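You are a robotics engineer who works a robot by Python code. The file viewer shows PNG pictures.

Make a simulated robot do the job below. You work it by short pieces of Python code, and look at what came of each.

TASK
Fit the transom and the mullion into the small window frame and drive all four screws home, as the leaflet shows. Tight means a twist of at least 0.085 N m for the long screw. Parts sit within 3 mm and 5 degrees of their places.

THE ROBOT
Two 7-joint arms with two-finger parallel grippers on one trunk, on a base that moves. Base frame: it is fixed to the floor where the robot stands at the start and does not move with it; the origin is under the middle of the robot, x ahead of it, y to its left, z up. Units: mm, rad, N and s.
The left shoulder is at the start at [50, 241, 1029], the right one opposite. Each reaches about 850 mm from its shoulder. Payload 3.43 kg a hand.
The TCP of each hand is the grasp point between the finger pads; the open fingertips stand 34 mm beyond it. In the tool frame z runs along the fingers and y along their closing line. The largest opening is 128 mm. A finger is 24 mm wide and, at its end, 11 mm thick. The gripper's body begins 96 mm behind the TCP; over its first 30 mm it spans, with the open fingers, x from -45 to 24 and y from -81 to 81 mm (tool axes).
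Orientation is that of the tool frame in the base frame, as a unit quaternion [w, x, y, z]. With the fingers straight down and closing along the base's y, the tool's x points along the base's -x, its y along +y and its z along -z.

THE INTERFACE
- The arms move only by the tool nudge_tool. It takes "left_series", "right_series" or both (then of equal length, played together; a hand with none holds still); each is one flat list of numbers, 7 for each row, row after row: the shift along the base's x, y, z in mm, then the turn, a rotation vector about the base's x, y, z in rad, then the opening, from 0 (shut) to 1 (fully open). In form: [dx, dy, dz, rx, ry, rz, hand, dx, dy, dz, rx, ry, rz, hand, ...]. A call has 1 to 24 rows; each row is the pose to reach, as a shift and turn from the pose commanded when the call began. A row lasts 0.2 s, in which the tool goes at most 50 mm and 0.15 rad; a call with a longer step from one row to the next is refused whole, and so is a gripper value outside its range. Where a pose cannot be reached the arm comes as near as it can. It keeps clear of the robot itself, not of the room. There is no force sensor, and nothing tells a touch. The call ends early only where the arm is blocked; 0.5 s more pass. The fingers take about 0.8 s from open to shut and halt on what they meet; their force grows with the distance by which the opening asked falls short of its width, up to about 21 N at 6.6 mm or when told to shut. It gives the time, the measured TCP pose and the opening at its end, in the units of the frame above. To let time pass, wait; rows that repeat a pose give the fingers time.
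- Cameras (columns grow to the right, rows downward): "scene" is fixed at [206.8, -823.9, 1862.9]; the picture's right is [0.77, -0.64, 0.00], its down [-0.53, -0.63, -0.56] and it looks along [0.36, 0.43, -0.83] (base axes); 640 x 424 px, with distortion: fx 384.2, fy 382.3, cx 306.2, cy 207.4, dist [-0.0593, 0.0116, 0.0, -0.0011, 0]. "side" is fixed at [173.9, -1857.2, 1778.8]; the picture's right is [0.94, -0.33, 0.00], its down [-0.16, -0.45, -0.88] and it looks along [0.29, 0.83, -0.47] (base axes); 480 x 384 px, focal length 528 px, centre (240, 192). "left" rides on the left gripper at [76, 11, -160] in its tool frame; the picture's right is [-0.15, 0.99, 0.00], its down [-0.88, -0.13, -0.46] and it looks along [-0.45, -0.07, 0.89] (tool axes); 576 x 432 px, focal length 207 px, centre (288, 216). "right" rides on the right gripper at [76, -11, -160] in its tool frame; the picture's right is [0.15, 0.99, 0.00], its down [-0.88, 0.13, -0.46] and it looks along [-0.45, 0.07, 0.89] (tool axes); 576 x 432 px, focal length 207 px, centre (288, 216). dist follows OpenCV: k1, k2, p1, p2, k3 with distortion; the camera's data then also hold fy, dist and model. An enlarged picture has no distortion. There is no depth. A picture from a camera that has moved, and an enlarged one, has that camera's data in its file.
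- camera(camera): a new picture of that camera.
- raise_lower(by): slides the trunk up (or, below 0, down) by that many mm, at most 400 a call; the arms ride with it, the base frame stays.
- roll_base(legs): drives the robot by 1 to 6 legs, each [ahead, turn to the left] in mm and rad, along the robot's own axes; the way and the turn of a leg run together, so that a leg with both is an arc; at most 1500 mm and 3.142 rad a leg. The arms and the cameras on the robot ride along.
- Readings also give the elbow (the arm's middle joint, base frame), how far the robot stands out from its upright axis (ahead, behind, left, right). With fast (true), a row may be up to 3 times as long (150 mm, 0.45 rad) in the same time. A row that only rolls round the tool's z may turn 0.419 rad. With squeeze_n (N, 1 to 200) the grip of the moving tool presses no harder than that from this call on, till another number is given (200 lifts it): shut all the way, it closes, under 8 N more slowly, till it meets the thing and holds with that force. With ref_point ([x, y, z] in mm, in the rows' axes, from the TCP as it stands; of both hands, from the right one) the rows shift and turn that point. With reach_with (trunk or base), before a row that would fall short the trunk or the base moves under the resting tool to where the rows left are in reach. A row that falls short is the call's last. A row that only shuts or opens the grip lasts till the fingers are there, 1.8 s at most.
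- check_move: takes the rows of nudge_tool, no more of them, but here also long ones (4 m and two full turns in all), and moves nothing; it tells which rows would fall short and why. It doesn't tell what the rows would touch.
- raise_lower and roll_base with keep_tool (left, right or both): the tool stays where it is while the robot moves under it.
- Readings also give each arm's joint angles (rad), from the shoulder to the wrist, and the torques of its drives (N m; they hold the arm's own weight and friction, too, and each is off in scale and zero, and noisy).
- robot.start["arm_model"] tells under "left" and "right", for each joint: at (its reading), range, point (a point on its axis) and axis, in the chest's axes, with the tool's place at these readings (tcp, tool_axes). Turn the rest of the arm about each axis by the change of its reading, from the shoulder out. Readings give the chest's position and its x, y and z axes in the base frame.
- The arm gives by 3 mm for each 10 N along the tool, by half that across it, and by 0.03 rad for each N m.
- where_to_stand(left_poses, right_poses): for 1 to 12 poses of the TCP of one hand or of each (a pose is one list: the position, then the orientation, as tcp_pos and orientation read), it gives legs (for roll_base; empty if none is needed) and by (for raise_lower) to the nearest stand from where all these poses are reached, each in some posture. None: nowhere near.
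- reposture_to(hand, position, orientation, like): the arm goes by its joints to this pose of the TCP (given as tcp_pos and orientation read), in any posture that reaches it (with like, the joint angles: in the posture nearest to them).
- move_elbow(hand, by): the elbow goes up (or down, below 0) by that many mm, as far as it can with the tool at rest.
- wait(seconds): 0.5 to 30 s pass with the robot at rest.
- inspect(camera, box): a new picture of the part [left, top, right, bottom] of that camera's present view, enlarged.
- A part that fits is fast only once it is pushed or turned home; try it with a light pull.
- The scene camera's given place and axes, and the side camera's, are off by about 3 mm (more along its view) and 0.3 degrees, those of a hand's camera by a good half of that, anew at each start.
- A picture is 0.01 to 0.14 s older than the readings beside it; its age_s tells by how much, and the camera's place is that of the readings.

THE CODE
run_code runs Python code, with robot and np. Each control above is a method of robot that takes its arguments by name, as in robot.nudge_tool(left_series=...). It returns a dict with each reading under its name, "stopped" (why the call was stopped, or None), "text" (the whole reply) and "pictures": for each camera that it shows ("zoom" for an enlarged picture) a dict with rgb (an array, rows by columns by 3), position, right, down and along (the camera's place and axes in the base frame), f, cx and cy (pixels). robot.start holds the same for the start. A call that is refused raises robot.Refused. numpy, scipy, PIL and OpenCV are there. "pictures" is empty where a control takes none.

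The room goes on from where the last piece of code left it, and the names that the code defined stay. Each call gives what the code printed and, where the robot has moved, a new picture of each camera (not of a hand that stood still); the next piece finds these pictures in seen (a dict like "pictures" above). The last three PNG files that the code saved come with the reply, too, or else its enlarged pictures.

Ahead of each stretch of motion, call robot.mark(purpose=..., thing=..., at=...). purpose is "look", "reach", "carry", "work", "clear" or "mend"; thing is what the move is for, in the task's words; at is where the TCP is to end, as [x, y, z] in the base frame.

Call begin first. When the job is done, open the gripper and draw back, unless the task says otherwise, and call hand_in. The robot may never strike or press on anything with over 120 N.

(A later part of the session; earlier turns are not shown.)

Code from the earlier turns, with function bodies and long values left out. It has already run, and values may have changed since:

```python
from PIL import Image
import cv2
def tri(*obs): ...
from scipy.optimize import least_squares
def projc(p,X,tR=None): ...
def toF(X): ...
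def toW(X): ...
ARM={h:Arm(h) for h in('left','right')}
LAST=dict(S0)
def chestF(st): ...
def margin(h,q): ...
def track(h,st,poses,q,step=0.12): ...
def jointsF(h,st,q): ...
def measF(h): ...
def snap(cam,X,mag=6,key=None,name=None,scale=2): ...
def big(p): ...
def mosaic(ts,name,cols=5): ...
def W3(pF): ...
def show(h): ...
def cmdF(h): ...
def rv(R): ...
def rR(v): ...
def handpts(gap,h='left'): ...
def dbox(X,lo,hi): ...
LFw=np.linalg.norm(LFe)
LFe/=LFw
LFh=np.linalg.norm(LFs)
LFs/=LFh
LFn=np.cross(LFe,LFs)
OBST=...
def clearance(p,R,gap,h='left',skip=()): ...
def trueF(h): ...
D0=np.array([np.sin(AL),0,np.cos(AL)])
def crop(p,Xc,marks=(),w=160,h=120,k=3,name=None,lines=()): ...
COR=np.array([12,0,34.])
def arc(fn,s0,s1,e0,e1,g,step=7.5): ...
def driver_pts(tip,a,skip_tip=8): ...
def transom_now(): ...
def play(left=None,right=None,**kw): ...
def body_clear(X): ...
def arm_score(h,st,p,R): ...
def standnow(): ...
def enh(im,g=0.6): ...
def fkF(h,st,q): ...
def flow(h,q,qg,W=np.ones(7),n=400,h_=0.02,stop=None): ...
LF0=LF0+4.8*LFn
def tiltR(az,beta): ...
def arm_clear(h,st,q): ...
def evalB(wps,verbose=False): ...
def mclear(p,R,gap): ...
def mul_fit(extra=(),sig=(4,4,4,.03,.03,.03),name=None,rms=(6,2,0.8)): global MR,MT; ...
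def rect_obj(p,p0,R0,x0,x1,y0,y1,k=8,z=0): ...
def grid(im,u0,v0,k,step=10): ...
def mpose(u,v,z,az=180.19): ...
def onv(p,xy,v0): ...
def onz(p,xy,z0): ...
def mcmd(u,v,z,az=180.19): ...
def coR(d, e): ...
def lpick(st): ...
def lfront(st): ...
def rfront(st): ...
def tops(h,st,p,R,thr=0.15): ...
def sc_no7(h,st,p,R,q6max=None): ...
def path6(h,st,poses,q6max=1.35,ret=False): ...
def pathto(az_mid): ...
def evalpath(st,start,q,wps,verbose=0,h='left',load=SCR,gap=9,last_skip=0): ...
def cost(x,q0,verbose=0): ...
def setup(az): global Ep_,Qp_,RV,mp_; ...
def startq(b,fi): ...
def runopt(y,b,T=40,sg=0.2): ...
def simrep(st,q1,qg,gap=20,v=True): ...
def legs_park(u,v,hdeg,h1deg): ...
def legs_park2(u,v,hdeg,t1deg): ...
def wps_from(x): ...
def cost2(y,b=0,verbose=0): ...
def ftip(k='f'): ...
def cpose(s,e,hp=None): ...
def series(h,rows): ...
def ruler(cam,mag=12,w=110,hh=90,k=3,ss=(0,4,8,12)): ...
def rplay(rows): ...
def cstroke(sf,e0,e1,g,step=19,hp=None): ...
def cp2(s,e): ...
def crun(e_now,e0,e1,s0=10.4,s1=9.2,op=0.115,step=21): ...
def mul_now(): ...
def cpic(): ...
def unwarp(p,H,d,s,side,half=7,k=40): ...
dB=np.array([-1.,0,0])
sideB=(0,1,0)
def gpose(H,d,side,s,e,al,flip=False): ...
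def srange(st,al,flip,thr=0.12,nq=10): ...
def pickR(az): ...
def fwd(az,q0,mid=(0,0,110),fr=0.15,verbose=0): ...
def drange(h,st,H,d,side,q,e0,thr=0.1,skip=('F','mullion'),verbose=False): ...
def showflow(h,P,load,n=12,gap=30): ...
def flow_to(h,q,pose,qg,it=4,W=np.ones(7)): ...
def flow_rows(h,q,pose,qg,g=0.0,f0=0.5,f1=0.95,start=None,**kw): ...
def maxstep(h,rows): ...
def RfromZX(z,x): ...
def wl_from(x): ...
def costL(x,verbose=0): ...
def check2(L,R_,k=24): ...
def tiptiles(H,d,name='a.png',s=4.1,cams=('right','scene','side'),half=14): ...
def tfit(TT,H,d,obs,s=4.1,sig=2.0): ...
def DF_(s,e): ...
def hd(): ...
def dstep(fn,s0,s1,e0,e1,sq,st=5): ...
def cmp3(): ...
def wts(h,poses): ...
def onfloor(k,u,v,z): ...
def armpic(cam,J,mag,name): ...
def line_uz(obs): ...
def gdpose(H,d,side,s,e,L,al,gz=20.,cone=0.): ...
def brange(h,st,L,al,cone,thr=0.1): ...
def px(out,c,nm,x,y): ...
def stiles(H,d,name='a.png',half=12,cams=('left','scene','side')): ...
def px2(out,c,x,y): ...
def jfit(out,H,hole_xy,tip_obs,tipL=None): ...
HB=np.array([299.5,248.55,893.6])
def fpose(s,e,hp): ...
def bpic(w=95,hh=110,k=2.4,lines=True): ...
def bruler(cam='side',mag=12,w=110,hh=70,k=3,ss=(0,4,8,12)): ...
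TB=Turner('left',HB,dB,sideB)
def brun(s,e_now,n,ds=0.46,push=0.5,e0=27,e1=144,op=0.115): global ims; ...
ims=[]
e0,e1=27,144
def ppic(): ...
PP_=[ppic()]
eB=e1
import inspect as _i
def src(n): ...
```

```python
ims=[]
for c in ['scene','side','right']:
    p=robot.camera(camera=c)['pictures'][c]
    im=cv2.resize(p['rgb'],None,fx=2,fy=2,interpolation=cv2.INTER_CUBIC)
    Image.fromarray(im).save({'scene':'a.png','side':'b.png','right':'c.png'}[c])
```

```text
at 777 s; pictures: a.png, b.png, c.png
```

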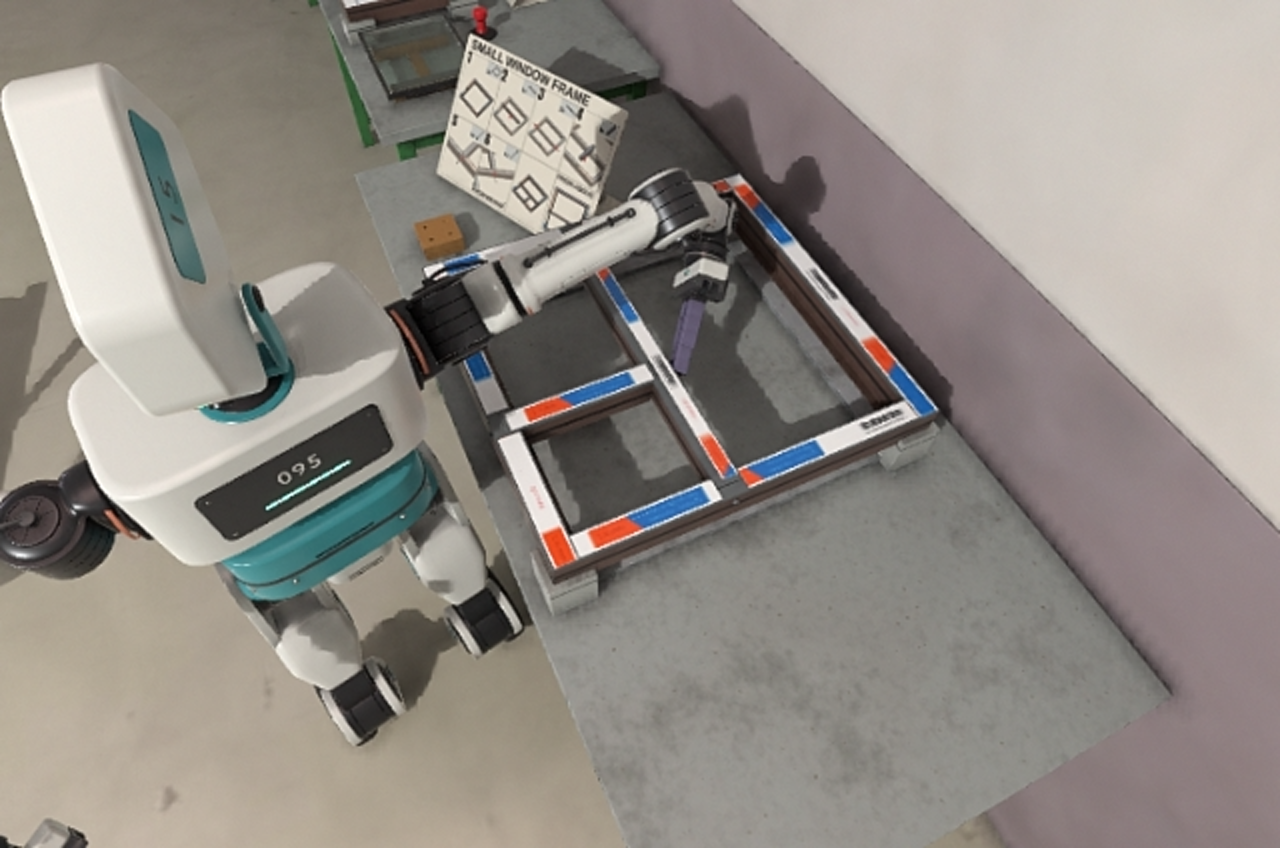

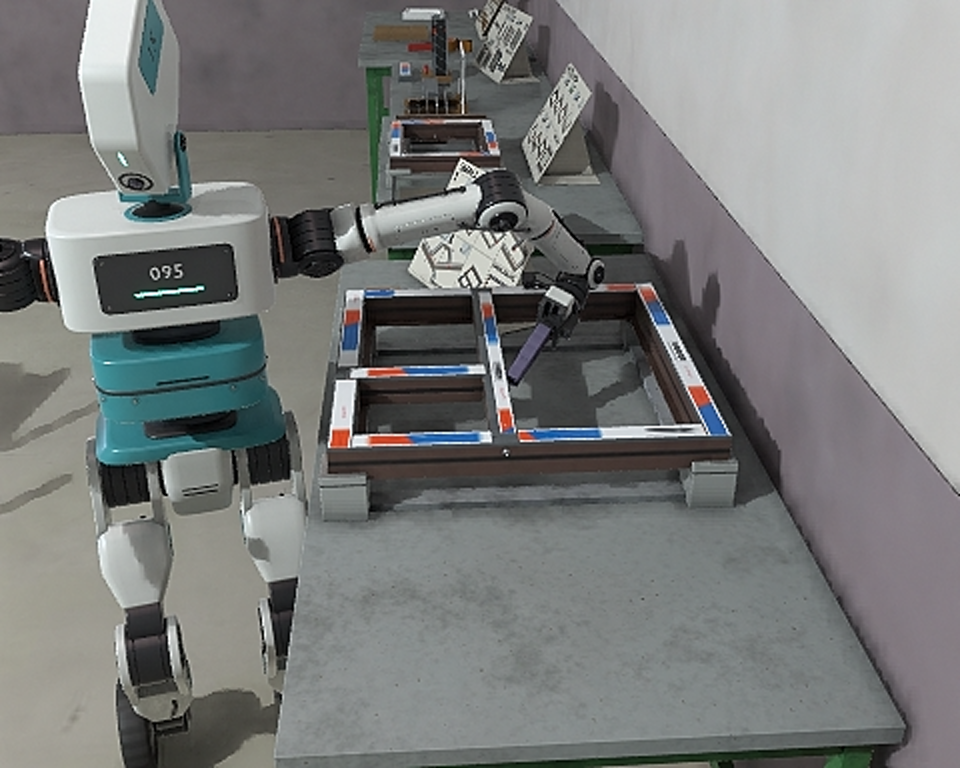

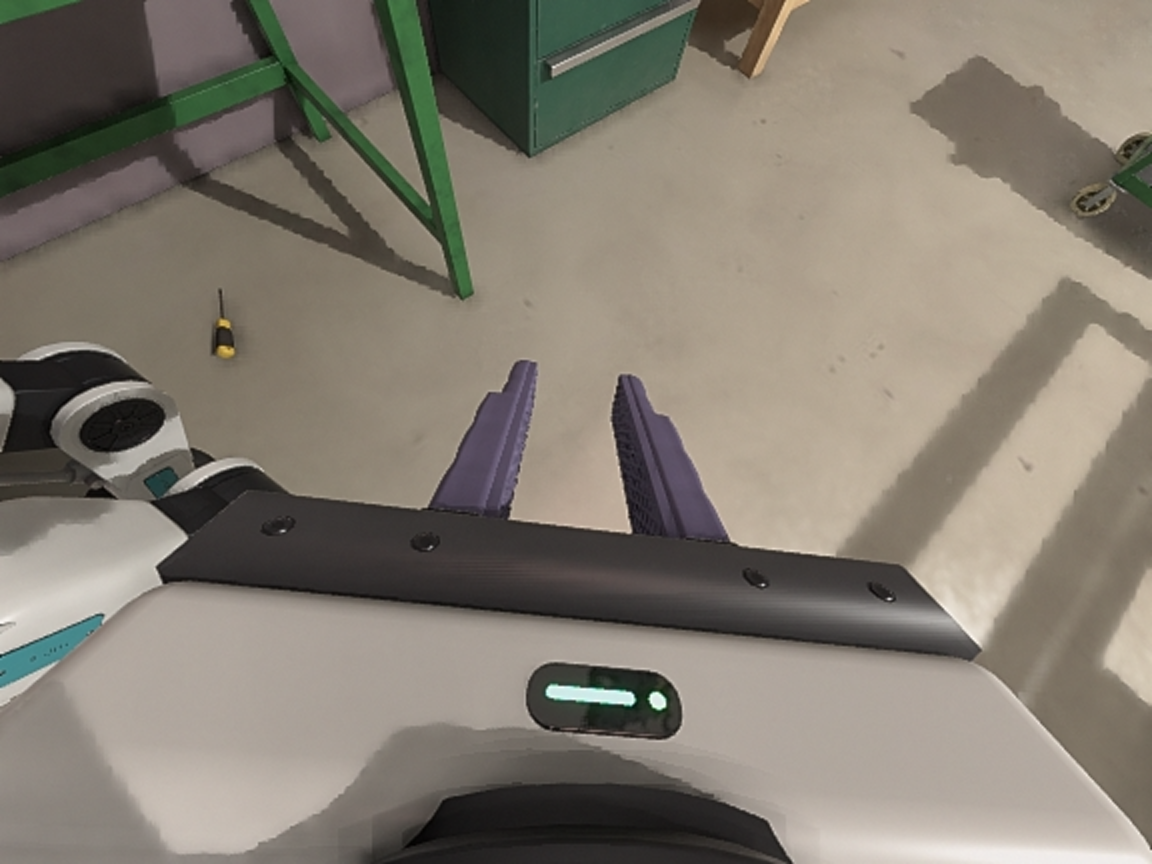

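```python
p=snap('left',toW(HB-dB*4.0),6)
a=unwarp(p,HB,dB,4.0,None,half=9,k=25); b=ppic()
mosaic([a,cv2.resize(b,(a.shape[1],a.shape[0]))],'a.png',2)
print(trueF('left')[0], cmdF('left')[0], TB(4.6,144)[0])
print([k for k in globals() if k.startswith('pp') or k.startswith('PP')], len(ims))
```

```text
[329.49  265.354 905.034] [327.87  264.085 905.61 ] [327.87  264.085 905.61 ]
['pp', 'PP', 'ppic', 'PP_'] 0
at 777 s; pictures: a.png
```

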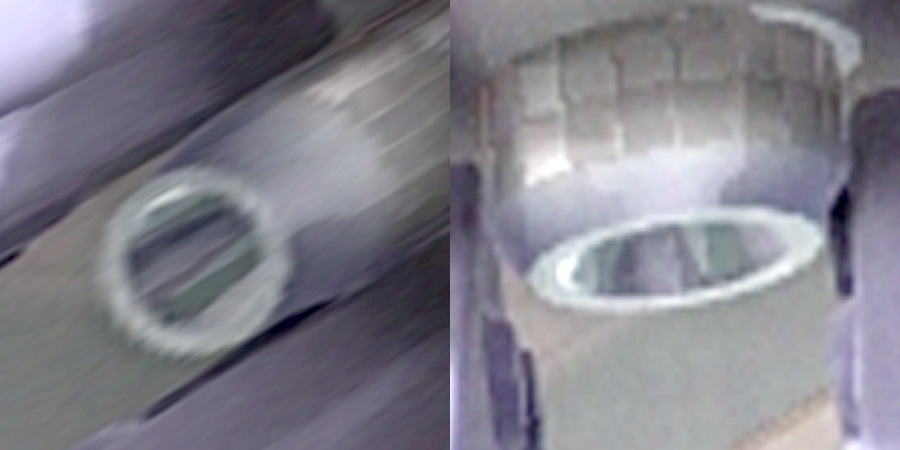

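```python
robot.mark(purpose="work",thing="back screw",at=W3(TB(4.6,144)[0]))
s=4.6; op=0.115
r=play(left=[(*TB(s,144),op)]+arc(TB,s+0.2,s,144,27,op,8.3)+[(*TB(s,27),0.0)])
print(LAST['left_finger_gap'])
A=[ppic()]
r=play(left=arc(TB,s-0.25,s-0.5,27,72,0.0,8.3)); A.append(ppic()); print(LAST['left_finger_gap'],LAST['t'])
mosaic(A,'a.png',2)
```

```text
8.1
7.6 783.2
at 783 s; pictures: scene, left, side, a.png
```

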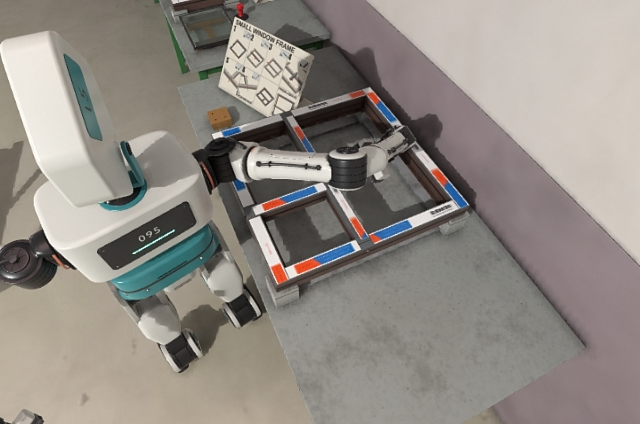

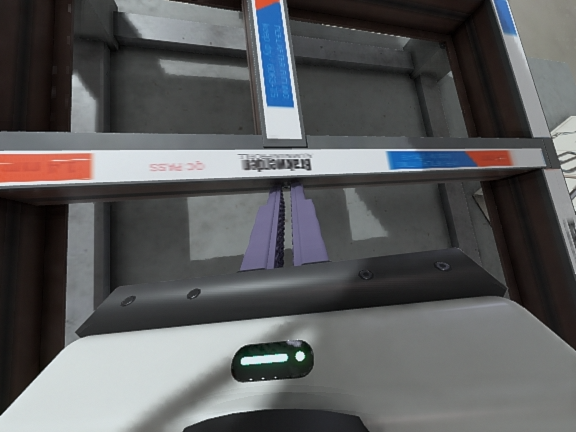

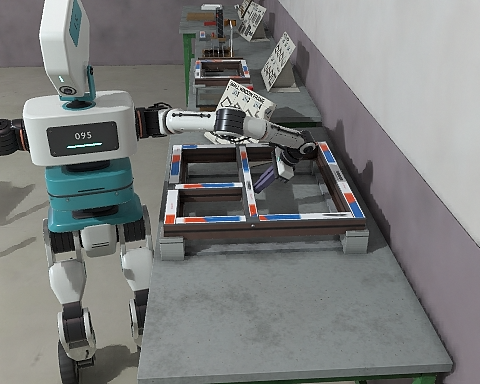

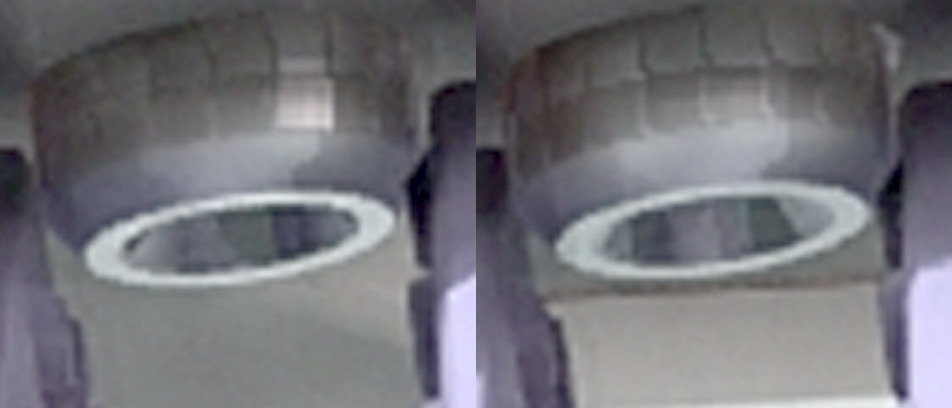

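```python
st=standnow(); c,Rc=chestF(st); print(st)
ps=snap('scene',toW(c+Rc@np.array([200,0,-700.])),3,'kS'); pd=snap('side',toW(c+Rc@np.array([100,0,-750.])),2,'kD')
def gridim(p,pts):
    im=big(p).copy()
    for X,col in pts:
        a=projc(p,toW(c+Rc@np.array(X,float))); cv2.drawMarker(im,(int(a[0]),int(a[1])),col,cv2.MARKER_CROSS,13,1)
    return im
pts=[((0,-150,-1149+100),(255,0,0)),((0,150,-1149+100),(255,0,0))]
Image.fromarray(gridim(ps,pts)).save('a.png'); Image.fromarray(gridim(pd,pts)).save('b.png')
```

```text
(np.float64(-264.43172289605377), np.float64(253.32112519391723), np.float64(-77.02907655954576), 1150.7)
at 783 s; pictures: a.png, b.png
```

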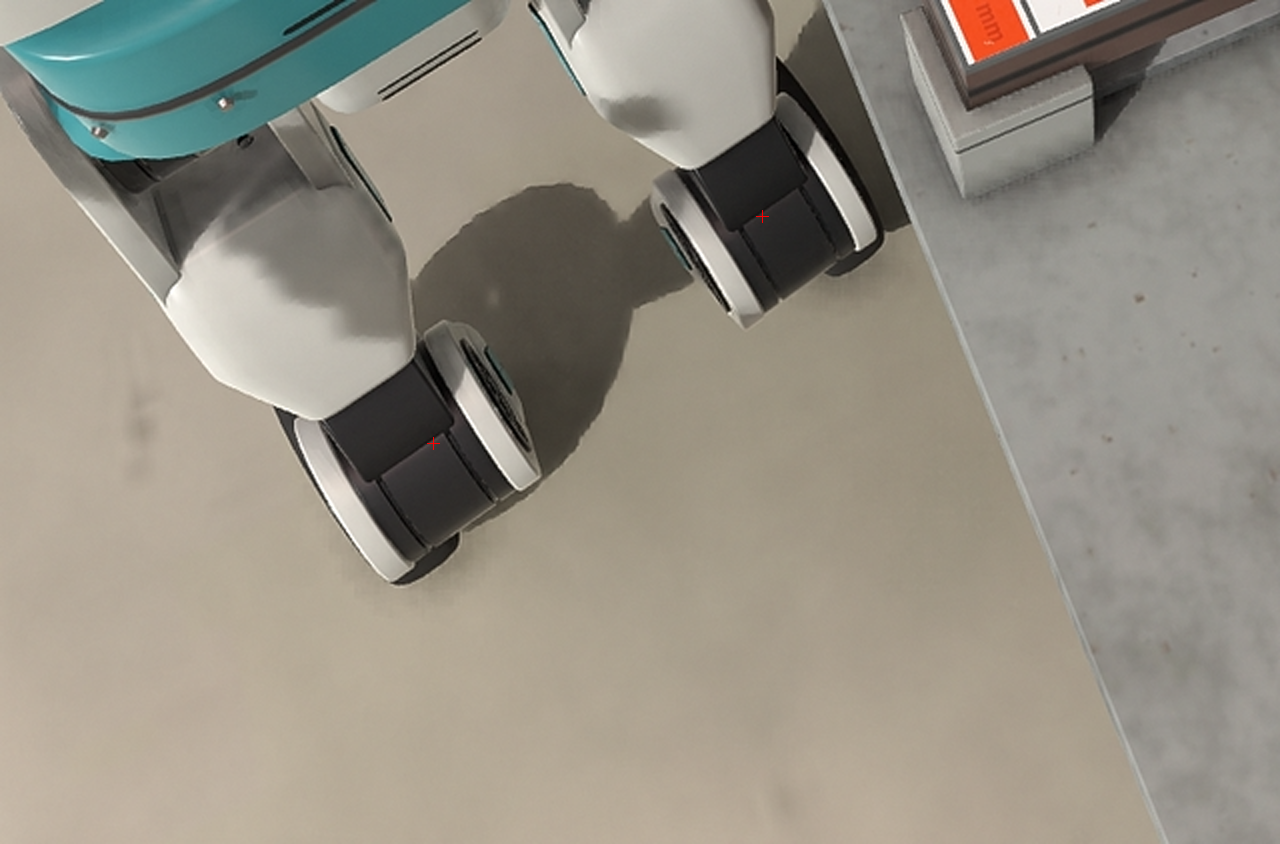

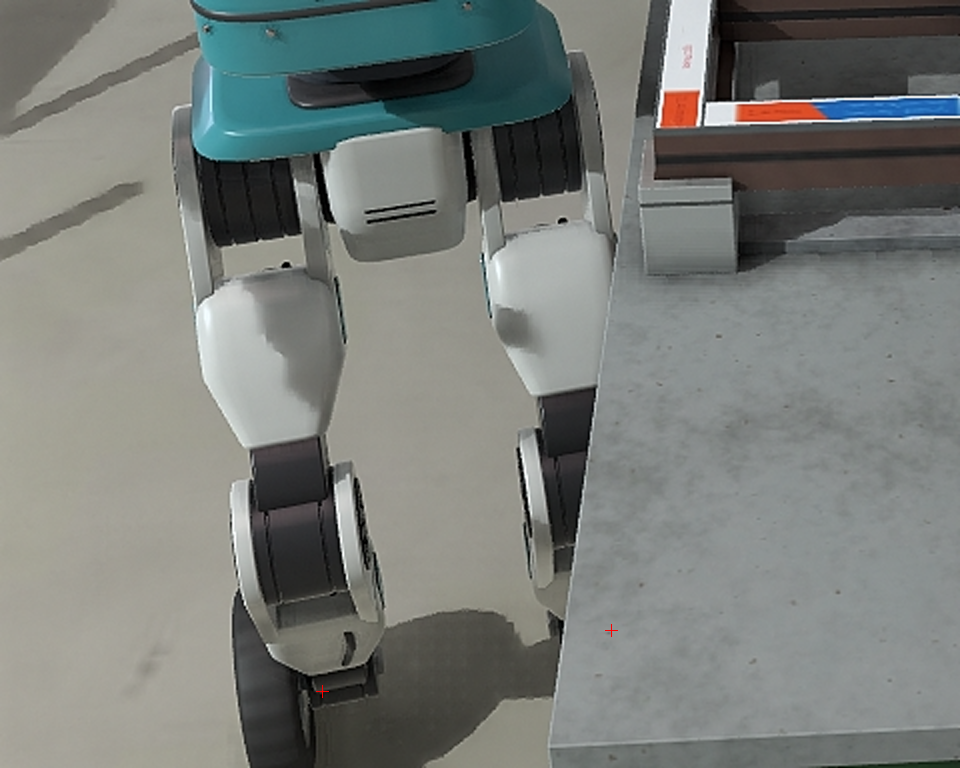

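```python
for a,b in (((372,480),(259,510)),((455,425),(324,501)),((322,419),(250,447)),((413,358),(323,437)),((417,560),(264,600)),((225,103),(269,33))):
    X,e=tri(('kS',*a),('kD',*b)); print(((toF(X)-c)@Rc).round(0),e)
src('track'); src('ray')
print(ARM['left'].__dict__.keys())
q=np.array(LAST['left_joint angles']); print(jointsF('left',st,q).round(0)); print(fkF('left',st,q)[0],measF('left')[0])
```

```text
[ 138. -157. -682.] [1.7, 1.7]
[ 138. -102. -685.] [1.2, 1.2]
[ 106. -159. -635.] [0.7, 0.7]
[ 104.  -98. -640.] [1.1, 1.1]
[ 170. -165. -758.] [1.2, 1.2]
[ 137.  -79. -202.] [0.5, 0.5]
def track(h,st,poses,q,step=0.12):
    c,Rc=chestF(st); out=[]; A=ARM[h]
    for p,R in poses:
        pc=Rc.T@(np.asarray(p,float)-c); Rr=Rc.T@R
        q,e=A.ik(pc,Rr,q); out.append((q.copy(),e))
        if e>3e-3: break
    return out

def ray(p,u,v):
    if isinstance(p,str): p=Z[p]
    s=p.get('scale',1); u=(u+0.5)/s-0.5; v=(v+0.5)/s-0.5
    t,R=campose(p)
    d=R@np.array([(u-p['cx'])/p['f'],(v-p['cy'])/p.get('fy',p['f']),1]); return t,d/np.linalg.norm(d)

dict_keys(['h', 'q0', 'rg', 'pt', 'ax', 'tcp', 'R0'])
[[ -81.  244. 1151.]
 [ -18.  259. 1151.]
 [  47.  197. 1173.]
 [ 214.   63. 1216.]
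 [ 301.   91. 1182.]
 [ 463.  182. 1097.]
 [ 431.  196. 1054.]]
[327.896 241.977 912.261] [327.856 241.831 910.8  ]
at 783 s; pictures: none, as the robot has not moved
```

```python
from scipy.optimize import minimize
AL=ARM['left']
ROOM={'slab':([-39,-490,750],[740,1108,780]),'apron':([-2,-455,697],[700,1075,750]),'frame':([-15,-15,780],[654,632,910]),'block':OBST['block'],
      'leg1':([-12,-457,0],[36,-409,750]),'leg2':([-15,1027,0],[33,1075,750])}
def room_d(X,skip=()):
    D={k:dbox(X,*b) for k,b in ROOM.items() if k not in skip}
    Y=(X-LF0)@np.stack([LFe,LFs,LFn],1); D['leaf']=dbox(Y,[0,0,-6],[LFw,LFh,0]); 
    if 'floor' not in skip: D['floor']=X[:,2]
    return D
def selfd(Xc,cz):
    kx=np.interp(cz,[830,1150],[320,190]); kz=np.interp(cz,[830,1150],[330,500])-cz
    return np.minimum.reduce([body_clear(Xc),dbox(Xc,[-280,-195,-cz],[kx,195,kz]),dbox(Xc,[-280,-195,kz],[kx-90,195,-370])])
def armsph(q,h='left'):
    t,R,P,_=ARM[h].fk(q,True); S=P[1]; a=P[2]-S; a/=np.linalg.norm(a); E=P[3]; W=t-236*R[:,2]
    X=[S+a*s for s in(0,30,60,92,120,160,200,250)]+[E]+[E+(W-E)*f for f in(.2,.4,.6,.8,1)]
    return np.array(X),np.array([50,50,50,49,45,44,44,46,55,48,45,45,45,48.]),t,R
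def clr(st,q,gap=30,load=None,skip=(),h='left'):
    c,Rc=chestF(st); X,r,t,R=armsph(q,h); Hp=np.vstack(handpts(gap,h)+(() if load is None else (load,)))@R.T+t
    Xa=np.vstack([X,Hp]); ra=np.r_[r,np.zeros(len(Hp))]; D=room_d(Xa@Rc.T+c,skip)
    o={k:float((d-ra).min()) for k,d in D.items()}; o['self']=float((selfd(Xa[6:],st[3])-ra[6:]).min())
    return o
def worst(o): k=min(o,key=o.get); return round(o[k],1),k
azD=np.radians(-22); aFl=np.array([np.cos(azD),np.sin(azD),0]); BUTT=np.array([197,106,14.5]); 
def upclear(st,q):
    c,Rc=chestF(st); t,R,P,_=AL.fk(q,True); S=Rc@P[1]+c; a=Rc@(P[2]-P[1]); a/=np.linalg.norm(a); out=[]
    for z in np.linspace(750,780,13):
        for dv in(-30,-15,0,15,30):
            d=np.array([-39,S[1]+dv,z])-S; s=d@a; out.append(np.linalg.norm(d-s*a)-(49 if s<95 else 45))
    d=np.array([-2,S[1],697])-S; s=d@a
    return min(out),np.linalg.norm(d-s*a)-45,np.degrees(np.arctan2(a[0],-a[2]))
def solve_pinch(us,vs=None,cmin=5,q6max=-0.08,q4min=0.25):
    st=(us-246.2,vs,-78.3,830.5); G=BUTT+aFl*11+np.array([0,0,2.])
    def parts(q):
        p,R=fkF('left',st,q); g=(G-p)@R; return g,R
    cons=[{'type':'eq','fun':lambda q:np.r_[parts(q)[0][1]/50,parts(q)[1][:,1]@aFl,(parts(q)[0][0]+2)/50]},
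          {'type':'ineq','fun':lambda q:(upclear(st,q)[0]-cmin)/20}]
    r=minimize(lambda q:parts(q)[0][2]/20+0.02*(q[4]+2.6)**2,np.array([0.08,0.3,1.2,0.3,-2.6,-0.1,-0.7]),constraints=cons,method='SLSQP',bounds=[(-1,1),(0,1),(0,2.2),(q4min,1),(-2.7,-2),(-1,q6max),(-2,1)])
    g,R=parts(r.x); print(us,vs,r.x.round(2),'overlap',round(34-g[2],1),'up',np.round(upclear(st,r.x),1),'z',R[:,2].round(2),'y',R[:,1].round(2)); return st,r.x
for us in(-110,-115,-120,-125,-130,-140):
    solve_pinch(us,125)
for vs in(100,150,180): solve_pinch(-122,vs)
```

```text
-110 125 [ 0.08  0.18  1.27  0.26 -2.   -0.08 -1.51] overlap 3.3 up [ 5.  35.1 11.2] z [ 0.47  0.01 -0.88] y [-0.37 -0.91 -0.21]
-115 125 [-0.03  0.26  0.57  0.25 -2.   -0.08 -0.73] overlap 1.8 up [ 6.2 33.3 14. ] z [ 0.47 -0.07 -0.88] y [-0.37 -0.92 -0.12]
-120 125 [-0.03  0.26  0.59  0.25 -2.   -0.08 -0.76] overlap -0.0 up [11.4 37.6 14.1] z [ 0.48 -0.07 -0.88] y [-0.37 -0.92 -0.13]
-125 125 [-0.03  0.26  0.62  0.25 -2.   -0.08 -0.79] overlap -1.9 up [16.  42.  14.3] z [ 0.48 -0.07 -0.87] y [-0.37 -0.92 -0.13]
-130 125 [-0.02  0.26  0.64  0.25 -2.   -0.08 -0.81] overlap -3.8 up [21.1 46.3 14.4] z [ 0.49 -0.06 -0.87] y [-0.37 -0.92 -0.14]
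-140 125 [-0.02  0.28  0.6   0.25 -2.   -0.08 -0.77] overlap -7.7 up [30.1 53.8 15.2] z [ 0.49 -0.07 -0.87] y [-0.37 -0.92 -0.14]
-122 100 [-0.07  0.28  0.51  0.25 -2.   -0.08 -0.66] overlap -0.5 up [12.4 38.8 14.9] z [ 0.47 -0.05 -0.88] y [-0.37 -0.92 -0.15]
-122 150 [ 0.    0.25  0.59  0.25 -2.   -0.08 -0.76] overlap -1.8 up [13.  38.8 14.2] z [ 0.48 -0.1  -0.87] y [-0.37 -0.92 -0.1 ]
-122 180 [ 0.04  0.24  0.6   0.25 -2.   -0.08 -0.77] overlap -4.0 up [13.  38.8 14.1] z [ 0.48 -0.13 -0.87] y [-0.37 -0.92 -0.07]
at 783 s; pictures: none, as the robot has not moved
```

```python
S2n=standnow(); q0=np.array(LAST['left_joint angles']); print(q0)
p0,R0=cmdF('left'); print(p0,R0.round(2))
ret=[(p0+[12,0,3],R0),(p0+[35,0,40],R0),(p0+[30,-10,100],R0)]
tr=track('left',S2n,ret,q0.copy())
for q,e in tr: print(q.round(2),round(e,4),worst(clr(S2n,q,15,skip=('frame',))))
q1=tr[-1][0]
def rep(st,P,n=10,gap=30,load=None,skip=()):
    for i in np.linspace(0,len(P)-1,n).round().astype(int):
        q=P[i]; p,R=fkF('left',st,q); o=clr(st,q,gap,load,skip); s=o.pop('self'); print(i,q.round(2),p.round(0),'z',R[:,2].round(1),worst(o),'self',round(s),'marg',margin('left',q).min().round(2))
for qM in ([0.5,0.3,0.0,1.9,-2.4,-0.7,-0.5],[0.9,0.3,0.2,1.5,-2.4,-0.7,-0.5]):
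    P=flow('left',q1.copy(),np.array(qM)); rep(S2n,P); print()
```

```text
[ 1.859  0.565  1.909  1.414 -2.445 -1.581 -0.298]
[327.87  240.719 913.075] [[-0.82 -0.   -0.57]
 [-0.18  0.95  0.25]
 [ 0.55  0.31 -0.78]]
[ 1.86  0.6   1.91  1.35 -2.45 -1.62 -0.28] 0.0 (97.3, 'slab')
[ 1.9   0.64  1.83  1.22 -2.49 -1.73 -0.27] 0.0001 (134.3, 'slab')
[ 2.01  0.57  1.71  1.23 -2.53 -1.83 -0.29] 0.0 (162.3, 'self')
0 [ 2.01  0.57  1.71  1.23 -2.53 -1.83 -0.29] [ 358.  231. 1013.] z [-0.6  0.3 -0.8] (62.0, 'frame') self 162 marg 0.18
15 [ 1.9   0.54  1.55  1.32 -2.61 -1.64 -0.25] [ 377.  315. 1044.] z [-0.4  0.5 -0.7] (89.2, 'frame') self 160 marg 0.25
30 [ 1.8   0.5   1.39  1.41 -2.7  -1.46 -0.2 ] [ 388.  376. 1114.] z [-0.3  0.8 -0.6] (163.1, 'frame') self 156 marg 0.17
44 [ 1.69  0.44  1.23  1.48 -2.77 -1.3  -0.16] [ 390.  397. 1202.] z [-0.2  0.9 -0.3] (190.7, 'frame') self 150 marg 0.09
59 [ 1.57  0.37  1.06  1.57 -2.85 -1.14 -0.11] [ 380.  375. 1302.] z [-0.1  1.  -0. ] (190.4, 'frame') self 141 marg 0.01
74 [ 1.42  0.28  0.89  1.65 -2.93 -1.01 -0.07] [ 357.  310. 1386.] z [0.  1.  0.3] (153.4, 'frame') self 128 marg -0.07
89 [ 1.25  0.19  0.73  1.72 -3.   -0.89 -0.02] [ 323.  215. 1437.] z [0.1 0.8 0.6] (104.0, 'frame') self 111 marg -0.13
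103 [ 1.07  0.11  0.58  1.79 -3.05 -0.8   0.02] [ 282.  116. 1449.] z [0.1 0.6 0.8] (52.4, 'frame') self 91 marg -0.19
118 [ 0.85  0.02  0.43  1.85 -3.1  -0.73  0.06] [ 232.   15. 1422.] z [0.2 0.4 0.9] (-4.1, 'frame') self 64 marg -0.23
133 [ 0.61 -0.06  0.29  1.9  -3.12 -0.69  0.1 ] [ 183.  -66. 1359.] z [0.2 0.1 1. ] (-56.6, 'frame') self 37 marg -0.26

0 [ 2.01  0.57  1.71  1.23 -2.53 -1.83 -0.29] [ 358.  231. 1013.] z [-0.6  0.3 -0.8] (62.0, 'frame') self 162 marg 0.18
12 [ 1.94  0.54  1.58  1.26 -2.59 -1.66 -0.26] [ 390.  292. 1039.] z [-0.4  0.5 -0.8] (84.6, 'frame') self 160 marg 0.27
24 [ 1.87  0.51  1.44  1.3  -2.65 -1.5  -0.24] [ 418.  341. 1093.] z [-0.2  0.7 -0.7] (139.7, 'frame') self 156 marg 0.21
36 [ 1.8   0.46  1.3   1.33 -2.71 -1.34 -0.21] [ 440.  365. 1168.] z [-0.1  0.9 -0.5] (190.7, 'frame') self 151 marg 0.15
48 [ 1.71  0.4   1.16  1.36 -2.78 -1.19 -0.19] [ 452.  359. 1255.] z [ 0.1  1.  -0.2] (190.7, 'frame') self 145 marg 0.08
60 [ 1.61  0.34  1.03  1.39 -2.84 -1.05 -0.16] [ 453.  318. 1341.] z [0.2 1.  0.1] (190.7, 'frame') self 137 marg 0.02
72 [ 1.5   0.27  0.89  1.42 -2.91 -0.92 -0.14] [ 442.  244. 1412.] z [0.3 0.9 0.4] (177.9, 'frame') self 128 marg -0.05
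84 [ 1.37  0.2   0.76  1.45 -2.97 -0.81 -0.11] [ 416.  147. 1456.] z [0.3 0.7 0.6] (140.2, 'frame') self 116 marg -0.11
96 [ 1.22  0.12  0.63  1.48 -3.02 -0.73 -0.07] [ 379.   37. 1464.] z [0.4 0.5 0.8] (95.9, 'frame') self 101 marg -0.16
108 [ 1.04  0.05  0.51  1.5  -3.07 -0.68 -0.04] [ 334.  -69. 1430.] z [0.4 0.2 0.9] (45.3, 'frame') self 81 marg -0.2
at 783 s; pictures: none, as the robot has not moved
```

```python
qH=np.array([0.05,0.10,1.3,0.56,-2.45,-0.14,-1.0])
P=flow('left',q1.copy(),qH); STG=(-600,570,-20,1150); rep(STG,P,14)
print(len(P))
for via in ([1.0,0.5,1.6,0.9,-2.4,-0.9,-0.7],[0.8,0.3,1.7,1.0,-2.4,-1.0,-0.7],[1.0,0.2,1.5,1.2,-2.4,-1.2,-0.7],[1.2,0.3,1.5,0.6,-2.4,-0.6,-0.7]):
    Pa=flow('left',q1.copy(),np.array(via)); Pb=flow('left',Pa[-1].copy(),qH); print(Pa[-1].round(2),Pb[-1].round(2),len(Pa)+len(Pb))
```

```text
0 [ 2.01  0.57  1.71  1.23 -2.53 -1.83 -0.29] [-242. 1080. 1012.] z [-0.5 -0.3 -0.8] (274.5, 'slab') self 162 marg 0.18
11 [ 1.89  0.54  1.72  1.18 -2.58 -1.67 -0.31] [-236. 1127. 1001.] z [-0.6 -0.1 -0.8] (264.6, 'slab') self 160 marg 0.28
22 [ 1.77  0.5   1.72  1.12 -2.63 -1.5  -0.34] [-220. 1172.  997.] z [-0.7  0.2 -0.7] (243.7, 'slab') self 157 marg 0.23
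33 [ 1.64  0.47  1.72  1.06 -2.69 -1.35 -0.37] [-193. 1209.  994.] z [-0.7  0.4 -0.6] (219.8, 'slab') self 154 marg 0.18
44 [ 1.51  0.44  1.73  1.01 -2.74 -1.2  -0.4 ] [-156. 1237.  987.] z [-0.6  0.7 -0.4] (191.7, 'slab') self 149 marg 0.12
55 [ 1.37  0.4   1.73  0.95 -2.8  -1.05 -0.43] [-114. 1254.  970.] z [-0.5  0.8 -0.3] (157.4, 'slab') self 143 marg 0.07
66 [ 1.23  0.36  1.74  0.9  -2.85 -0.91 -0.47] [ -71. 1258.  937.] z [-0.3  0.9 -0.2] (113.0, 'slab') self 135 marg 0.01
77 [ 1.08  0.33  1.74  0.84 -2.91 -0.78 -0.5 ] [ -35. 1252.  887.] z [-0.1  1.  -0.1] (60.6, 'slab') self 126 marg -0.04
88 [ 0.93  0.29  1.74  0.79 -2.96 -0.65 -0.53] [ -13. 1236.  820.] z [ 0.1  1.  -0.1] (9.5, 'slab') self 114 marg -0.1
99 [ 0.77  0.25  1.73  0.74 -3.01 -0.53 -0.56] [ -13. 1214.  739.] z [ 0.2  1.  -0.2] (-19.7, 'slab') self 102 marg -0.15
110 [ 0.6   0.22  1.72  0.69 -3.07 -0.41 -0.59] [ -40. 1188.  649.] z [ 0.3  0.9 -0.3] (-1.3, 'leg2') self 91 marg -0.2
121 [ 0.43  0.18  1.69  0.64 -3.11 -0.3  -0.6 ] [ -96. 1161.  561.] z [ 0.4  0.8 -0.4] (52.0, 'leg2') self 82 marg -0.25
132 [ 0.26  0.14  1.64  0.59 -3.15 -0.2  -0.58] [-176. 1134.  484.] z [ 0.4  0.7 -0.6] (132.6, 'leg2') self 74 marg -0.29
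143 [ 0.12  0.1   1.53  0.56 -3.16 -0.14 -0.52] [-246. 1109.  436.] z [ 0.3  0.6 -0.7] (198.5, 'leg2') self 62 marg -0.3
144
[ 1.16  0.54  1.82  0.9  -2.82 -0.85 -0.51] [ 0.12  0.1   1.53  0.56 -3.15 -0.14 -0.52] 147
[ 0.98  0.37  1.97  1.   -2.86 -0.95 -0.48] [ 0.12  0.1   1.55  0.56 -3.22 -0.15 -0.48] 149
[ 1.25  0.26  1.81  1.2  -2.89 -1.13 -0.42] [ 0.13  0.1   1.57  0.56 -3.26 -0.15 -0.46] 148
[ 1.27  0.31  1.7   0.6  -2.72 -0.57 -0.58] [ 0.1   0.1   1.47  0.56 -2.99 -0.13 -0.63] 153
at 783 s; pictures: none, as the robot has not moved
```

```python
for qH in ([0.1,0.10,1.4,0.56,-1.8,-0.25,-1.7],[0.1,0.10,1.2,0.56,-1.5,-0.3,-1.8],[0.1,0.10,1.3,0.6,-1.2,-0.3,-2.2]):
    qH=np.array(qH)
    for via in (None,[1.2,0.4,1.5,0.7,-2.0,-0.7,-0.9],[1.0,0.4,1.5,0.5,-1.9,-0.6,-1.2]):
        P=flow('left',q1.copy(),qH) if via is None else (lambda Pa:np.vstack([Pa,flow('left',Pa[-1].copy(),qH)[1:]]))(flow('left',q1.copy(),np.array(via),stop=lambda q:np.linalg.norm(q-via)<0.45))
        print(qH[2:].round(1),via,'->',P[-1].round(2),len(P),'q5min',P[:,4].min().round(2))
```

```text
[ 1.4  0.6 -1.8 -0.2 -1.7] None -> [ 0.25  0.16  1.94  0.56 -3.05 -0.23 -0.99] 141 q5min -3.05
[ 1.4  0.6 -1.8 -0.2 -1.7] [1.2, 0.4, 1.5, 0.7, -2.0, -0.7, -0.9] -> [ 0.23  0.14  1.87  0.56 -2.92 -0.22 -1.05] 148 q5min -2.92
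[ 1.4  0.6 -1.8 -0.2 -1.7] [1.0, 0.4, 1.5, 0.5, -1.9, -0.6, -1.2] -> [ 0.23  0.14  1.86  0.56 -2.88 -0.21 -1.08] 153 q5min -2.88
[ 1.2  0.6 -1.5 -0.3 -1.8] None -> [ 0.3   0.17  1.91  0.56 -3.02 -0.27 -1.  ] 138 q5min -3.02
[ 1.2  0.6 -1.5 -0.3 -1.8] [1.2, 0.4, 1.5, 0.7, -2.0, -0.7, -0.9] -> [ 0.29  0.15  1.85  0.56 -2.92 -0.26 -1.03] 145 q5min -2.92
[ 1.2  0.6 -1.5 -0.3 -1.8] [1.0, 0.4, 1.5, 0.5, -1.9, -0.6, -1.2] -> [ 0.29  0.15  1.84  0.56 -2.89 -0.25 -1.05] 150 q5min -2.89
[ 1.3  0.6 -1.2 -0.3 -2.2] None -> [ 0.32  0.22  2.06  0.6  -2.97 -0.26 -1.21] 144 q5min -2.97
[ 1.3  0.6 -1.2 -0.3 -2.2] [1.2, 0.4, 1.5, 0.7, -2.0, -0.7, -0.9] -> [ 0.32  0.21  2.02  0.6  -2.91 -0.24 -1.23] 148 q5min -2.91
[ 1.3  0.6 -1.2 -0.3 -2.2] [1.0, 0.4, 1.5, 0.5, -1.9, -0.6, -1.2] -> [ 0.31  0.2   2.    0.6  -2.86 -0.24 -1.25] 153 q5min -2.86
at 783 s; pictures: none, as the robot has not moved
```

```python
STD=(-257,250,-78,1145)
def stroke_range(st,q90,L=153,al=70,cone=5,gz=24,thr=0.1,verbose=False):
    Es=np.arange(10,171,10); P=[gdpose(HB,dB,sideB,1,e,L,al,gz,cone) for e in Es]; ok=[min(clearance(p,R,30,'left'))[0]>12 for p,R in P]; ext=[]
    for seq in(range(8,17),range(8,-1,-1)):
        tr=track('left',st,[P[k] for k in seq],q90.copy()); last=8
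        for k,(q,e) in zip(seq,tr):
            if verbose: print(Es[k],q.round(2),round(e,4),ok[k],arm_clear('left',st,q))
            if e>3e-3 or not ok[k] or margin('left',q).min()<thr or q[3]<0.35 or abs(q[5])<0.25 or arm_clear('left',st,q)[0]<20: break
            last=k
        ext.append(int(Es[last]))
    return ext[1],ext[0]
pose90=gdpose(HB,dB,sideB,1,90,153,70,24,5); print(pose90[0].round(0),pose90[1].round(2))
Q,m,E=arm_score('left',STD,*pose90)
for b in range(4):
    for i in range(0,72,2):
        if m[b,i]>0.08: print(b,i,Q[b,i].round(2),E[i].round(0),round(m[b,i],2),stroke_range(STD,Q[b,i]))
```

```text
[459. 249. 930.] [[-0.97  0.   -0.26]
 [-0.    1.    0.  ]
 [ 0.26  0.   -0.97]]
0 6 [ 2.41  0.85  1.84  1.17 -2.62 -1.34 -0.29] [ 257.  174. 1283.] 0.24 (70, 120)
0 8 [ 2.27  0.83  1.79  1.17 -2.46 -1.39 -0.37] [ 257.  153. 1268.] 0.4 (30, 130)
0 10 [ 2.14  0.81  1.74  1.17 -2.31 -1.46 -0.44] [ 257.  134. 1249.] 0.55 (30, 140)
0 12 [ 2.    0.8   1.69  1.17 -2.16 -1.54 -0.5 ] [ 258.  119. 1227.] 0.47 (30, 140)
0 14 [ 1.87  0.79  1.64  1.17 -2.01 -1.62 -0.55] [ 258.  108. 1203.] 0.39 (30, 130)
0 16 [ 1.73  0.78  1.59  1.17 -1.87 -1.71 -0.59] [ 259.  101. 1178.] 0.29 (30, 120)
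0 18 [ 1.6   0.78  1.54  1.17 -1.73 -1.81 -0.61] [ 260.   99. 1152.] 0.2 (40, 110)
0 20 [ 1.47  0.79  1.48  1.17 -1.59 -1.91 -0.62] [ 260.  101. 1125.] 0.1 (50, 90)
1 6 [2.41 0.85 1.84 1.17 0.52 1.34 2.85] [ 257.  174. 1283.] 0.15 (90, 120)
1 8 [2.27 0.83 1.79 1.17 0.68 1.39 2.77] [ 257.  153. 1268.] 0.23 (80, 130)
1 10 [2.14 0.81 1.74 1.17 0.83 1.46 2.7 ] [ 257.  134. 1249.] 0.3 (80, 140)
1 12 [2.   0.8  1.69 1.17 0.98 1.54 2.64] [ 258.  119. 1227.] 0.36 (70, 140)
1 14 [1.87 0.79 1.64 1.17 1.13 1.62 2.59] [ 258.  108. 1203.] 0.39 (70, 130)
1 16 [1.73 0.78 1.59 1.17 1.27 1.71 2.56] [ 259.  101. 1178.] 0.29 (60, 120)
1 18 [1.6  0.78 1.54 1.17 1.41 1.81 2.53] [ 260.   99. 1152.] 0.2 (60, 110)
1 20 [1.47 0.79 1.48 1.17 1.55 1.91 2.52] [ 260.  101. 1125.] 0.1 (60, 90)
2 6 [-0.73  2.29 -1.31  1.17 -2.62 -1.34 -0.29] [ 257.  174. 1283.] 0.24 (70, 140)
2 8 [-0.87  2.31 -1.35  1.17 -2.46 -1.39 -0.37] [ 257.  153. 1268.] 0.25 (80, 140)
2 10 [-1.01  2.33 -1.4   1.17 -2.31 -1.46 -0.44] [ 257.  134. 1249.] 0.15 (90, 140)
2 52 [ 1.78  1.93 -1.61  1.17  1.59 -1.9   0.63] [ 262.  399. 1125.] 0.1 (90, 140)
2 54 [ 1.51  1.93 -1.5   1.17  1.74 -1.81  0.62] [ 261.  401. 1152.] 0.2 (80, 150)
2 56 [ 1.25  1.94 -1.4   1.17  1.88 -1.71  0.6 ] [ 261.  399. 1178.] 0.3 (70, 150)
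2 58 [ 1.    1.96 -1.32  1.17  2.02 -1.62  0.56] [ 260.  392. 1203.] 0.39 (70, 150)
2 60 [ 0.77  1.99 -1.25  1.17  2.16 -1.54  0.51] [ 259.  381. 1227.] 0.47 (70, 130)
2 62 [ 0.56  2.02 -1.21  1.17  2.31 -1.46  0.45] [ 259.  366. 1249.] 0.55 (60, 120)
2 64 [ 0.36  2.06 -1.18  1.17  2.47 -1.39  0.38] [ 258.  347. 1268.] 0.4 (40, 110)
2 66 [ 0.18  2.09 -1.17  1.17  2.63 -1.34  0.3 ] [ 258.  326. 1283.] 0.23 (50, 100)
3 6 [-0.73  2.29 -1.31  1.17  0.52  1.34  2.85] [ 257.  174. 1283.] 0.15 (90, 140)
3 8 [-0.87  2.31 -1.35  1.17  0.68  1.39  2.77] [ 257.  153. 1268.] 0.23 (80, 140)
3 10 [-1.01  2.33 -1.4   1.17  0.83  1.46  2.7 ] [ 257.  134. 1249.] 0.15 (90, 140)
3 52 [ 1.78  1.93 -1.61  1.17 -1.55  1.9  -2.51] [ 262.  399. 1125.] 0.1 (90, 120)
3 54 [ 1.51  1.93 -1.5   1.17 -1.41  1.81 -2.52] [ 261.  401. 1152.] 0.2 (80, 120)
3 56 [ 1.25  1.94 -1.4   1.17 -1.27  1.71 -2.55] [ 261.  399. 1178.] 0.3 (70, 110)
3 58 [ 1.    1.96 -1.32  1.17 -1.12  1.62 -2.58] [ 260.  392. 1203.] 0.39 (70, 110)
3 60 [ 0.77  1.99 -1.25  1.17 -0.98  1.54 -2.63] [ 259.  381. 1227.] 0.37 (70, 100)
3 62 [ 0.56  2.02 -1.21  1.17 -0.83  1.46 -2.69] [ 259.  366. 1249.] 0.31 (60, 100)
3 64 [ 0.36  2.06 -1.18  1.17 -0.68  1.39 -2.76] [ 258.  347. 1268.] 0.24 (40, 90)
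3 66 [ 0.18  2.09 -1.17  1.17 -0.51  1.34 -2.85] [ 258.  326. 1283.] 0.16 (50, 90)
at 783 s; pictures: none, as the robot has not moved
```

```python
def solve_pinch2(us,vs,q3=1.3,q4=0.25,q6=0.1,yaz=-18,ov=None):
    st=(us-246.2,vs,-78.3,830.5); G=BUTT+aFl*10; ay=np.array([np.cos(np.radians(yaz)),np.sin(np.radians(yaz)),0])
    def mk(x): return np.array([x[0],x[1],q3,q4,-2.2,q6,x[2]])
    def res(x):
        p,R=fkF('left',st,mk(x)); g=(G-p)@R; return [g[1]/50,(g[0]+2)/50,R[:,1]@ay]
    x=least_squares(res,[0.05,0.2,-1.3]).x; q=mk(x); p,R=fkF('left',st,q); g=(G-p)@R
    print(us,vs,q.round(2),'overlap',round(34-g[2],1),'up',np.round(upclear(st,q),1),'z',R[:,2].round(2),'y',R[:,1].round(2),p.round(0)); return st,q
for q4 in(0.15,0.25,0.35):
    for us in(-112,-118,-124,-130): solve_pinch2(us,110,q4=q4)
STR,qP=solve_pinch2(-122,110)
```

```text
-112 110 [ 0.04  0.29  1.3   0.15 -2.2   0.1  -1.19] overlap 4.8 up [-1.3 21.1 17. ] z [ 0.37 -0.07 -0.93] y [-0.31 -0.95 -0.06] [197. 104.  42.]
-118 110 [ 0.04  0.3   1.3   0.15 -2.2   0.1  -1.19] overlap 2.6 up [ 4.5 25.9 17.4] z [ 0.38 -0.07 -0.92] y [-0.31 -0.95 -0.06] [196. 104.  44.]
-124 110 [ 0.04  0.31  1.3   0.15 -2.2   0.1  -1.19] overlap 0.3 up [10.4 30.6 17.7] z [ 0.38 -0.07 -0.92] y [-0.31 -0.95 -0.06] [195. 104.  46.]
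-130 110 [ 0.05  0.31  1.3   0.15 -2.2   0.1  -1.19] overlap -1.9 up [16.3 35.2 18.1] z [ 0.39 -0.07 -0.92] y [-0.31 -0.95 -0.06] [194. 104.  48.]
-112 110 [ 0.02  0.23  1.3   0.25 -2.2   0.1  -1.18] overlap 3.4 up [ 4.  31.3 13.3] z [ 0.4  -0.07 -0.91] y [-0.31 -0.95 -0.07] [196. 104.  43.]
-118 110 [ 0.02  0.24  1.3   0.25 -2.2   0.1  -1.18] overlap 1.2 up [ 9.3 36.2 13.7] z [ 0.41 -0.07 -0.91] y [-0.31 -0.95 -0.07] [195. 104.  45.]
-124 110 [ 0.03  0.24  1.3   0.25 -2.2   0.1  -1.18] overlap -1.1 up [15.1 41.  14. ] z [ 0.42 -0.07 -0.91] y [-0.31 -0.95 -0.07] [193. 104.  47.]
-130 110 [ 0.03  0.25  1.3   0.25 -2.2   0.1  -1.18] overlap -3.3 up [21.  45.8 14.4] z [ 0.42 -0.07 -0.9 ] y [-0.31 -0.95 -0.07] [192. 104.  49.]
-112 110 [ 0.    0.17  1.3   0.35 -2.2   0.1  -1.18] overlap -0.0 up [ 9.5 41.2  9.6] z [ 0.44 -0.07 -0.9 ] y [-0.31 -0.95 -0.07] [193. 104.  46.]
-118 110 [ 0.01  0.18  1.3   0.35 -2.2   0.1  -1.18] overlap -2.2 up [14.8 46.2  9.9] z [ 0.44 -0.07 -0.89] y [-0.31 -0.95 -0.08] [192. 104.  48.]
-124 110 [ 0.01  0.18  1.3   0.35 -2.2   0.1  -1.18] overlap -4.5 up [20.2 51.2 10.3] z [ 0.45 -0.07 -0.89] y [-0.31 -0.95 -0.08] [191. 104.  50.]
-130 110 [ 0.01  0.19  1.3   0.35 -2.2   0.1  -1.18] overlap -6.7 up [26.  56.1 10.6] z [ 0.45 -0.07 -0.89] y [-0.31 -0.95 -0.08] [190. 105.  52.]
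-122 110 [ 0.02  0.24  1.3   0.25 -2.2   0.1  -1.18] overlap -0.3 up [13.4 39.4 13.9] z [ 0.41 -0.07 -0.91] y [-0.31 -0.95 -0.07] [194. 104.  46.]
at 783 s; pictures: none, as the robot has not moved
```

```python
STR,qP=solve_pinch2(-124,110)
pP,RP=fkF('left',STR,qP); tipP=pP+34*RP[:,2]
def lin(pa,Ra,pb,Rb,n): w=rv(Rb@Ra.T); return [(pa+(pb-pa)*f,rR(w*f)@Ra) for f in np.linspace(0,1,n+1)[1:]]
def simtrack(st,poses,q,load=None,every=1,gap=33,skip=('floor',)):
    tr=track('left',st,poses,q.copy())
    for i,(q,e) in enumerate(tr):
        if i%every==every-1 or i==len(tr)-1:
            o=clr(st,q,gap,load,skip); s=o.pop('self'); print(i,q.round(2),round(e,4),poses[i][0].round(0),worst(o),'self',round(s),'up',np.round(upclear(st,q),0))
    return tr[-1][0]
drag=np.array([-125,15,0.]); Rd=tiltR(-8,22); pd_=tipP+drag+[0,0,2]-34*Rd[:,2]
qd=simtrack(STR,lin(pP,RP,pd_,Rd,12),qP,every=3)
a2=np.array([np.cos(np.radians(-8)),np.sin(np.radians(-8)),0]); Gc=BUTT+drag+a2*52; Rg=tiltR(-8,20); pg=Gc-24.5*Rg[:,2]
qg=simtrack(STR,lin(pd_,Rd,pg,Rg,6),qd,every=3)
aD70=np.array([np.sin(np.radians(70)),0,np.cos(np.radians(70))]); DRV70=driver_pts(np.array([0,0,24.5])+153*aD70,aD70,0)
Rl=tiltR(-8,35); pl=pg+[40,0,70]
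ql=simtrack(STR,lin(pg,Rg,pl,Rl,6),qg,load=DRV70,every=3)
```

```text
-124 110 [ 0.03  0.24  1.3   0.25 -2.2   0.1  -1.18] overlap -1.1 up [15.1 41.  14. ] z [ 0.42 -0.07 -0.91] y [-0.31 -0.95 -0.07] [193. 104.  47.]
2 [ 0.03  0.06  1.53  0.54 -2.67  0.22 -0.9 ] 0.0 [163. 108.  48.] (30.7, 'slab') self 50 up [31. 68.  4.]
5 [ 0.03 -0.05  1.58  0.68 -2.71  0.26 -0.85] 0.0 [132. 111.  48.] (37.6, 'slab') self 23 up [38. 83. -3.]
8 [ 0.03 -0.15  1.6   0.78 -2.7   0.29 -0.83] 0.0 [101. 115.  49.] (41.4, 'slab') self 6 up [42. 94. -8.]
11 [ 0.02 -0.23  1.62  0.85 -2.67  0.3  -0.82] 0.0 [ 70. 118.  50.] (43.8, 'slab') self -18 up [ 45. 103. -13.]
2 [ 0.04 -0.14  1.65  0.75 -2.74  0.3  -0.79] 0.0 [ 93. 117.  44.] (41.0, 'slab') self 8 up [42. 93. -7.]
5 [ 0.06 -0.03  1.68  0.62 -2.8   0.28 -0.77] 0.0 [115. 115.  38.] (36.0, 'slab') self 28 up [37. 80. -1.]
2 [ 0.03 -0.16  1.6   0.88 -2.64  0.3  -0.83] 0.0 [135. 115.  73.] (41.8, 'slab') self 5 up [43. 96. -9.]
5 [-0.03 -0.24  1.5   1.04 -2.46  0.26 -0.88] 0.0 [155. 115. 108.] (44.4, 'slab') self -17 up [ 45. 105. -14.]
at 783 s; pictures: none, as the robot has not moved
```

```python
drag=np.array([-85,8,0.]); Rd=tiltR(-12,24); pd_=tipP+drag+[0,0,2]-34*Rd[:,2]
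qd=simtrack(STR,lin(pP,RP,pd_,Rd,12),qP,every=6)
a2=np.array([np.cos(np.radians(-12)),np.sin(np.radians(-12)),0]); Gc=BUTT+drag+a2*52; Rg=tiltR(-12,20); pg=Gc-24.5*Rg[:,2]
qg=simtrack(STR,lin(pd_,Rd,pg,Rg,6),qd,every=6)
ql=flow('left',qg.copy(),qg+[0,0,0,0.22,0,0,0])[-1]; print(ql.round(2),fkF('left',STR,ql)[0].round(0))
poseU=(pose90[0]+[0,0,110],pose90[1])
def endswivel(q,st=STD):
    p,R=fkF('left',st,q); tr=track('left',st,lin(p,R,*poseU,8)+lin(*poseU,*pose90,4),q.copy()); return tr[-1][0],tr[-1][1]
qU=track('left',STD,lin(*pose90,*poseU,5),Q[0,11].copy())[-1][0]; print('qU',qU.round(2))
def chain(q,vias,goal,r=0.4):
    P=[q.copy()]
    for v in vias:
        v=np.array(v); P+=list(flow('left',P[-1].copy(),v,stop=lambda q:np.linalg.norm(q-v)<r)[1:])
    P+=list(flow('left',P[-1].copy(),goal)[1:]); return np.array(P)
for vias in ([],[[0.6,0.2,1.6,0.8,-2.4,-0.6,-0.8]],[[0.4,0.2,1.6,1.2,-2.4,-1.2,-0.8]],[[1.2,0.2,1.6,0.6,-2.4,-0.3,-0.8]],[[0.6,0.6,1.6,0.8,-2.4,-0.6,-0.8]]):
    P=chain(ql,vias,qU); print(vias,len(P),P[-1].round(2),'q5min',P[:,4].min().round(2),'end',endswivel(P[-1])[0].round(2))
```

```text
5 [ 0.02  0.02  1.51  0.59 -2.6   0.23 -0.91] 0.0 [151. 108.  48.] (33.8, 'slab') self 38 up [34. 74.  1.]
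11 [-0.01 -0.12  1.52  0.74 -2.56  0.27 -0.9 ] 0.0 [109. 113.  49.] (40.9, 'slab') self 11 up [41. 92. -7.]
5 [ 0.06  0.13  1.6   0.41 -2.76  0.24 -0.81] 0.0 [155. 105.  38.] (23.9, 'slab') self 70 up [24. 57.  8.]
[ 0.06  0.13  1.6   0.63 -2.76  0.24 -0.81] [253. 132.  95.]
qU [ 2.24  0.74  1.47  1.07 -2.29 -1.73 -0.45]
[] 156 [ 2.22  0.74  1.46  1.07 -2.27 -1.74 -0.46] q5min -2.76 end [ 2.04  0.8   1.71  1.17 -2.21 -1.51 -0.48]
[[0.6, 0.2, 1.6, 0.8, -2.4, -0.6, -0.8]] 158 [ 2.19  0.74  1.45  1.07 -2.23 -1.76 -0.48] q5min -2.76 end [ 2.01  0.8   1.7   1.17 -2.17 -1.53 -0.5 ]
[[0.4, 0.2, 1.6, 1.2, -2.4, -1.2, -0.8]] 172 [ 2.07  0.76  1.38  1.07 -2.1  -1.83 -0.52] q5min -2.76 end [ 1.88  0.79  1.65  1.17 -2.03 -1.61 -0.54]
[[1.2, 0.2, 1.6, 0.6, -2.4, -0.3, -0.8]] 161 [ 2.28  0.74  1.5   1.07 -2.34 -1.7  -0.43] q5min -2.76 end [ 2.11  0.81  1.74  1.17 -2.29 -1.47 -0.45]
[[0.6, 0.6, 1.6, 0.8, -2.4, -0.6, -0.8]] 158 [ 2.16  0.74  1.43  1.07 -2.21 -1.77 -0.49] q5min -2.76 end [ 1.98  0.79  1.69  1.17 -2.14 -1.55 -0.51]
at 783 s; pictures: none, as the robot has not moved
```

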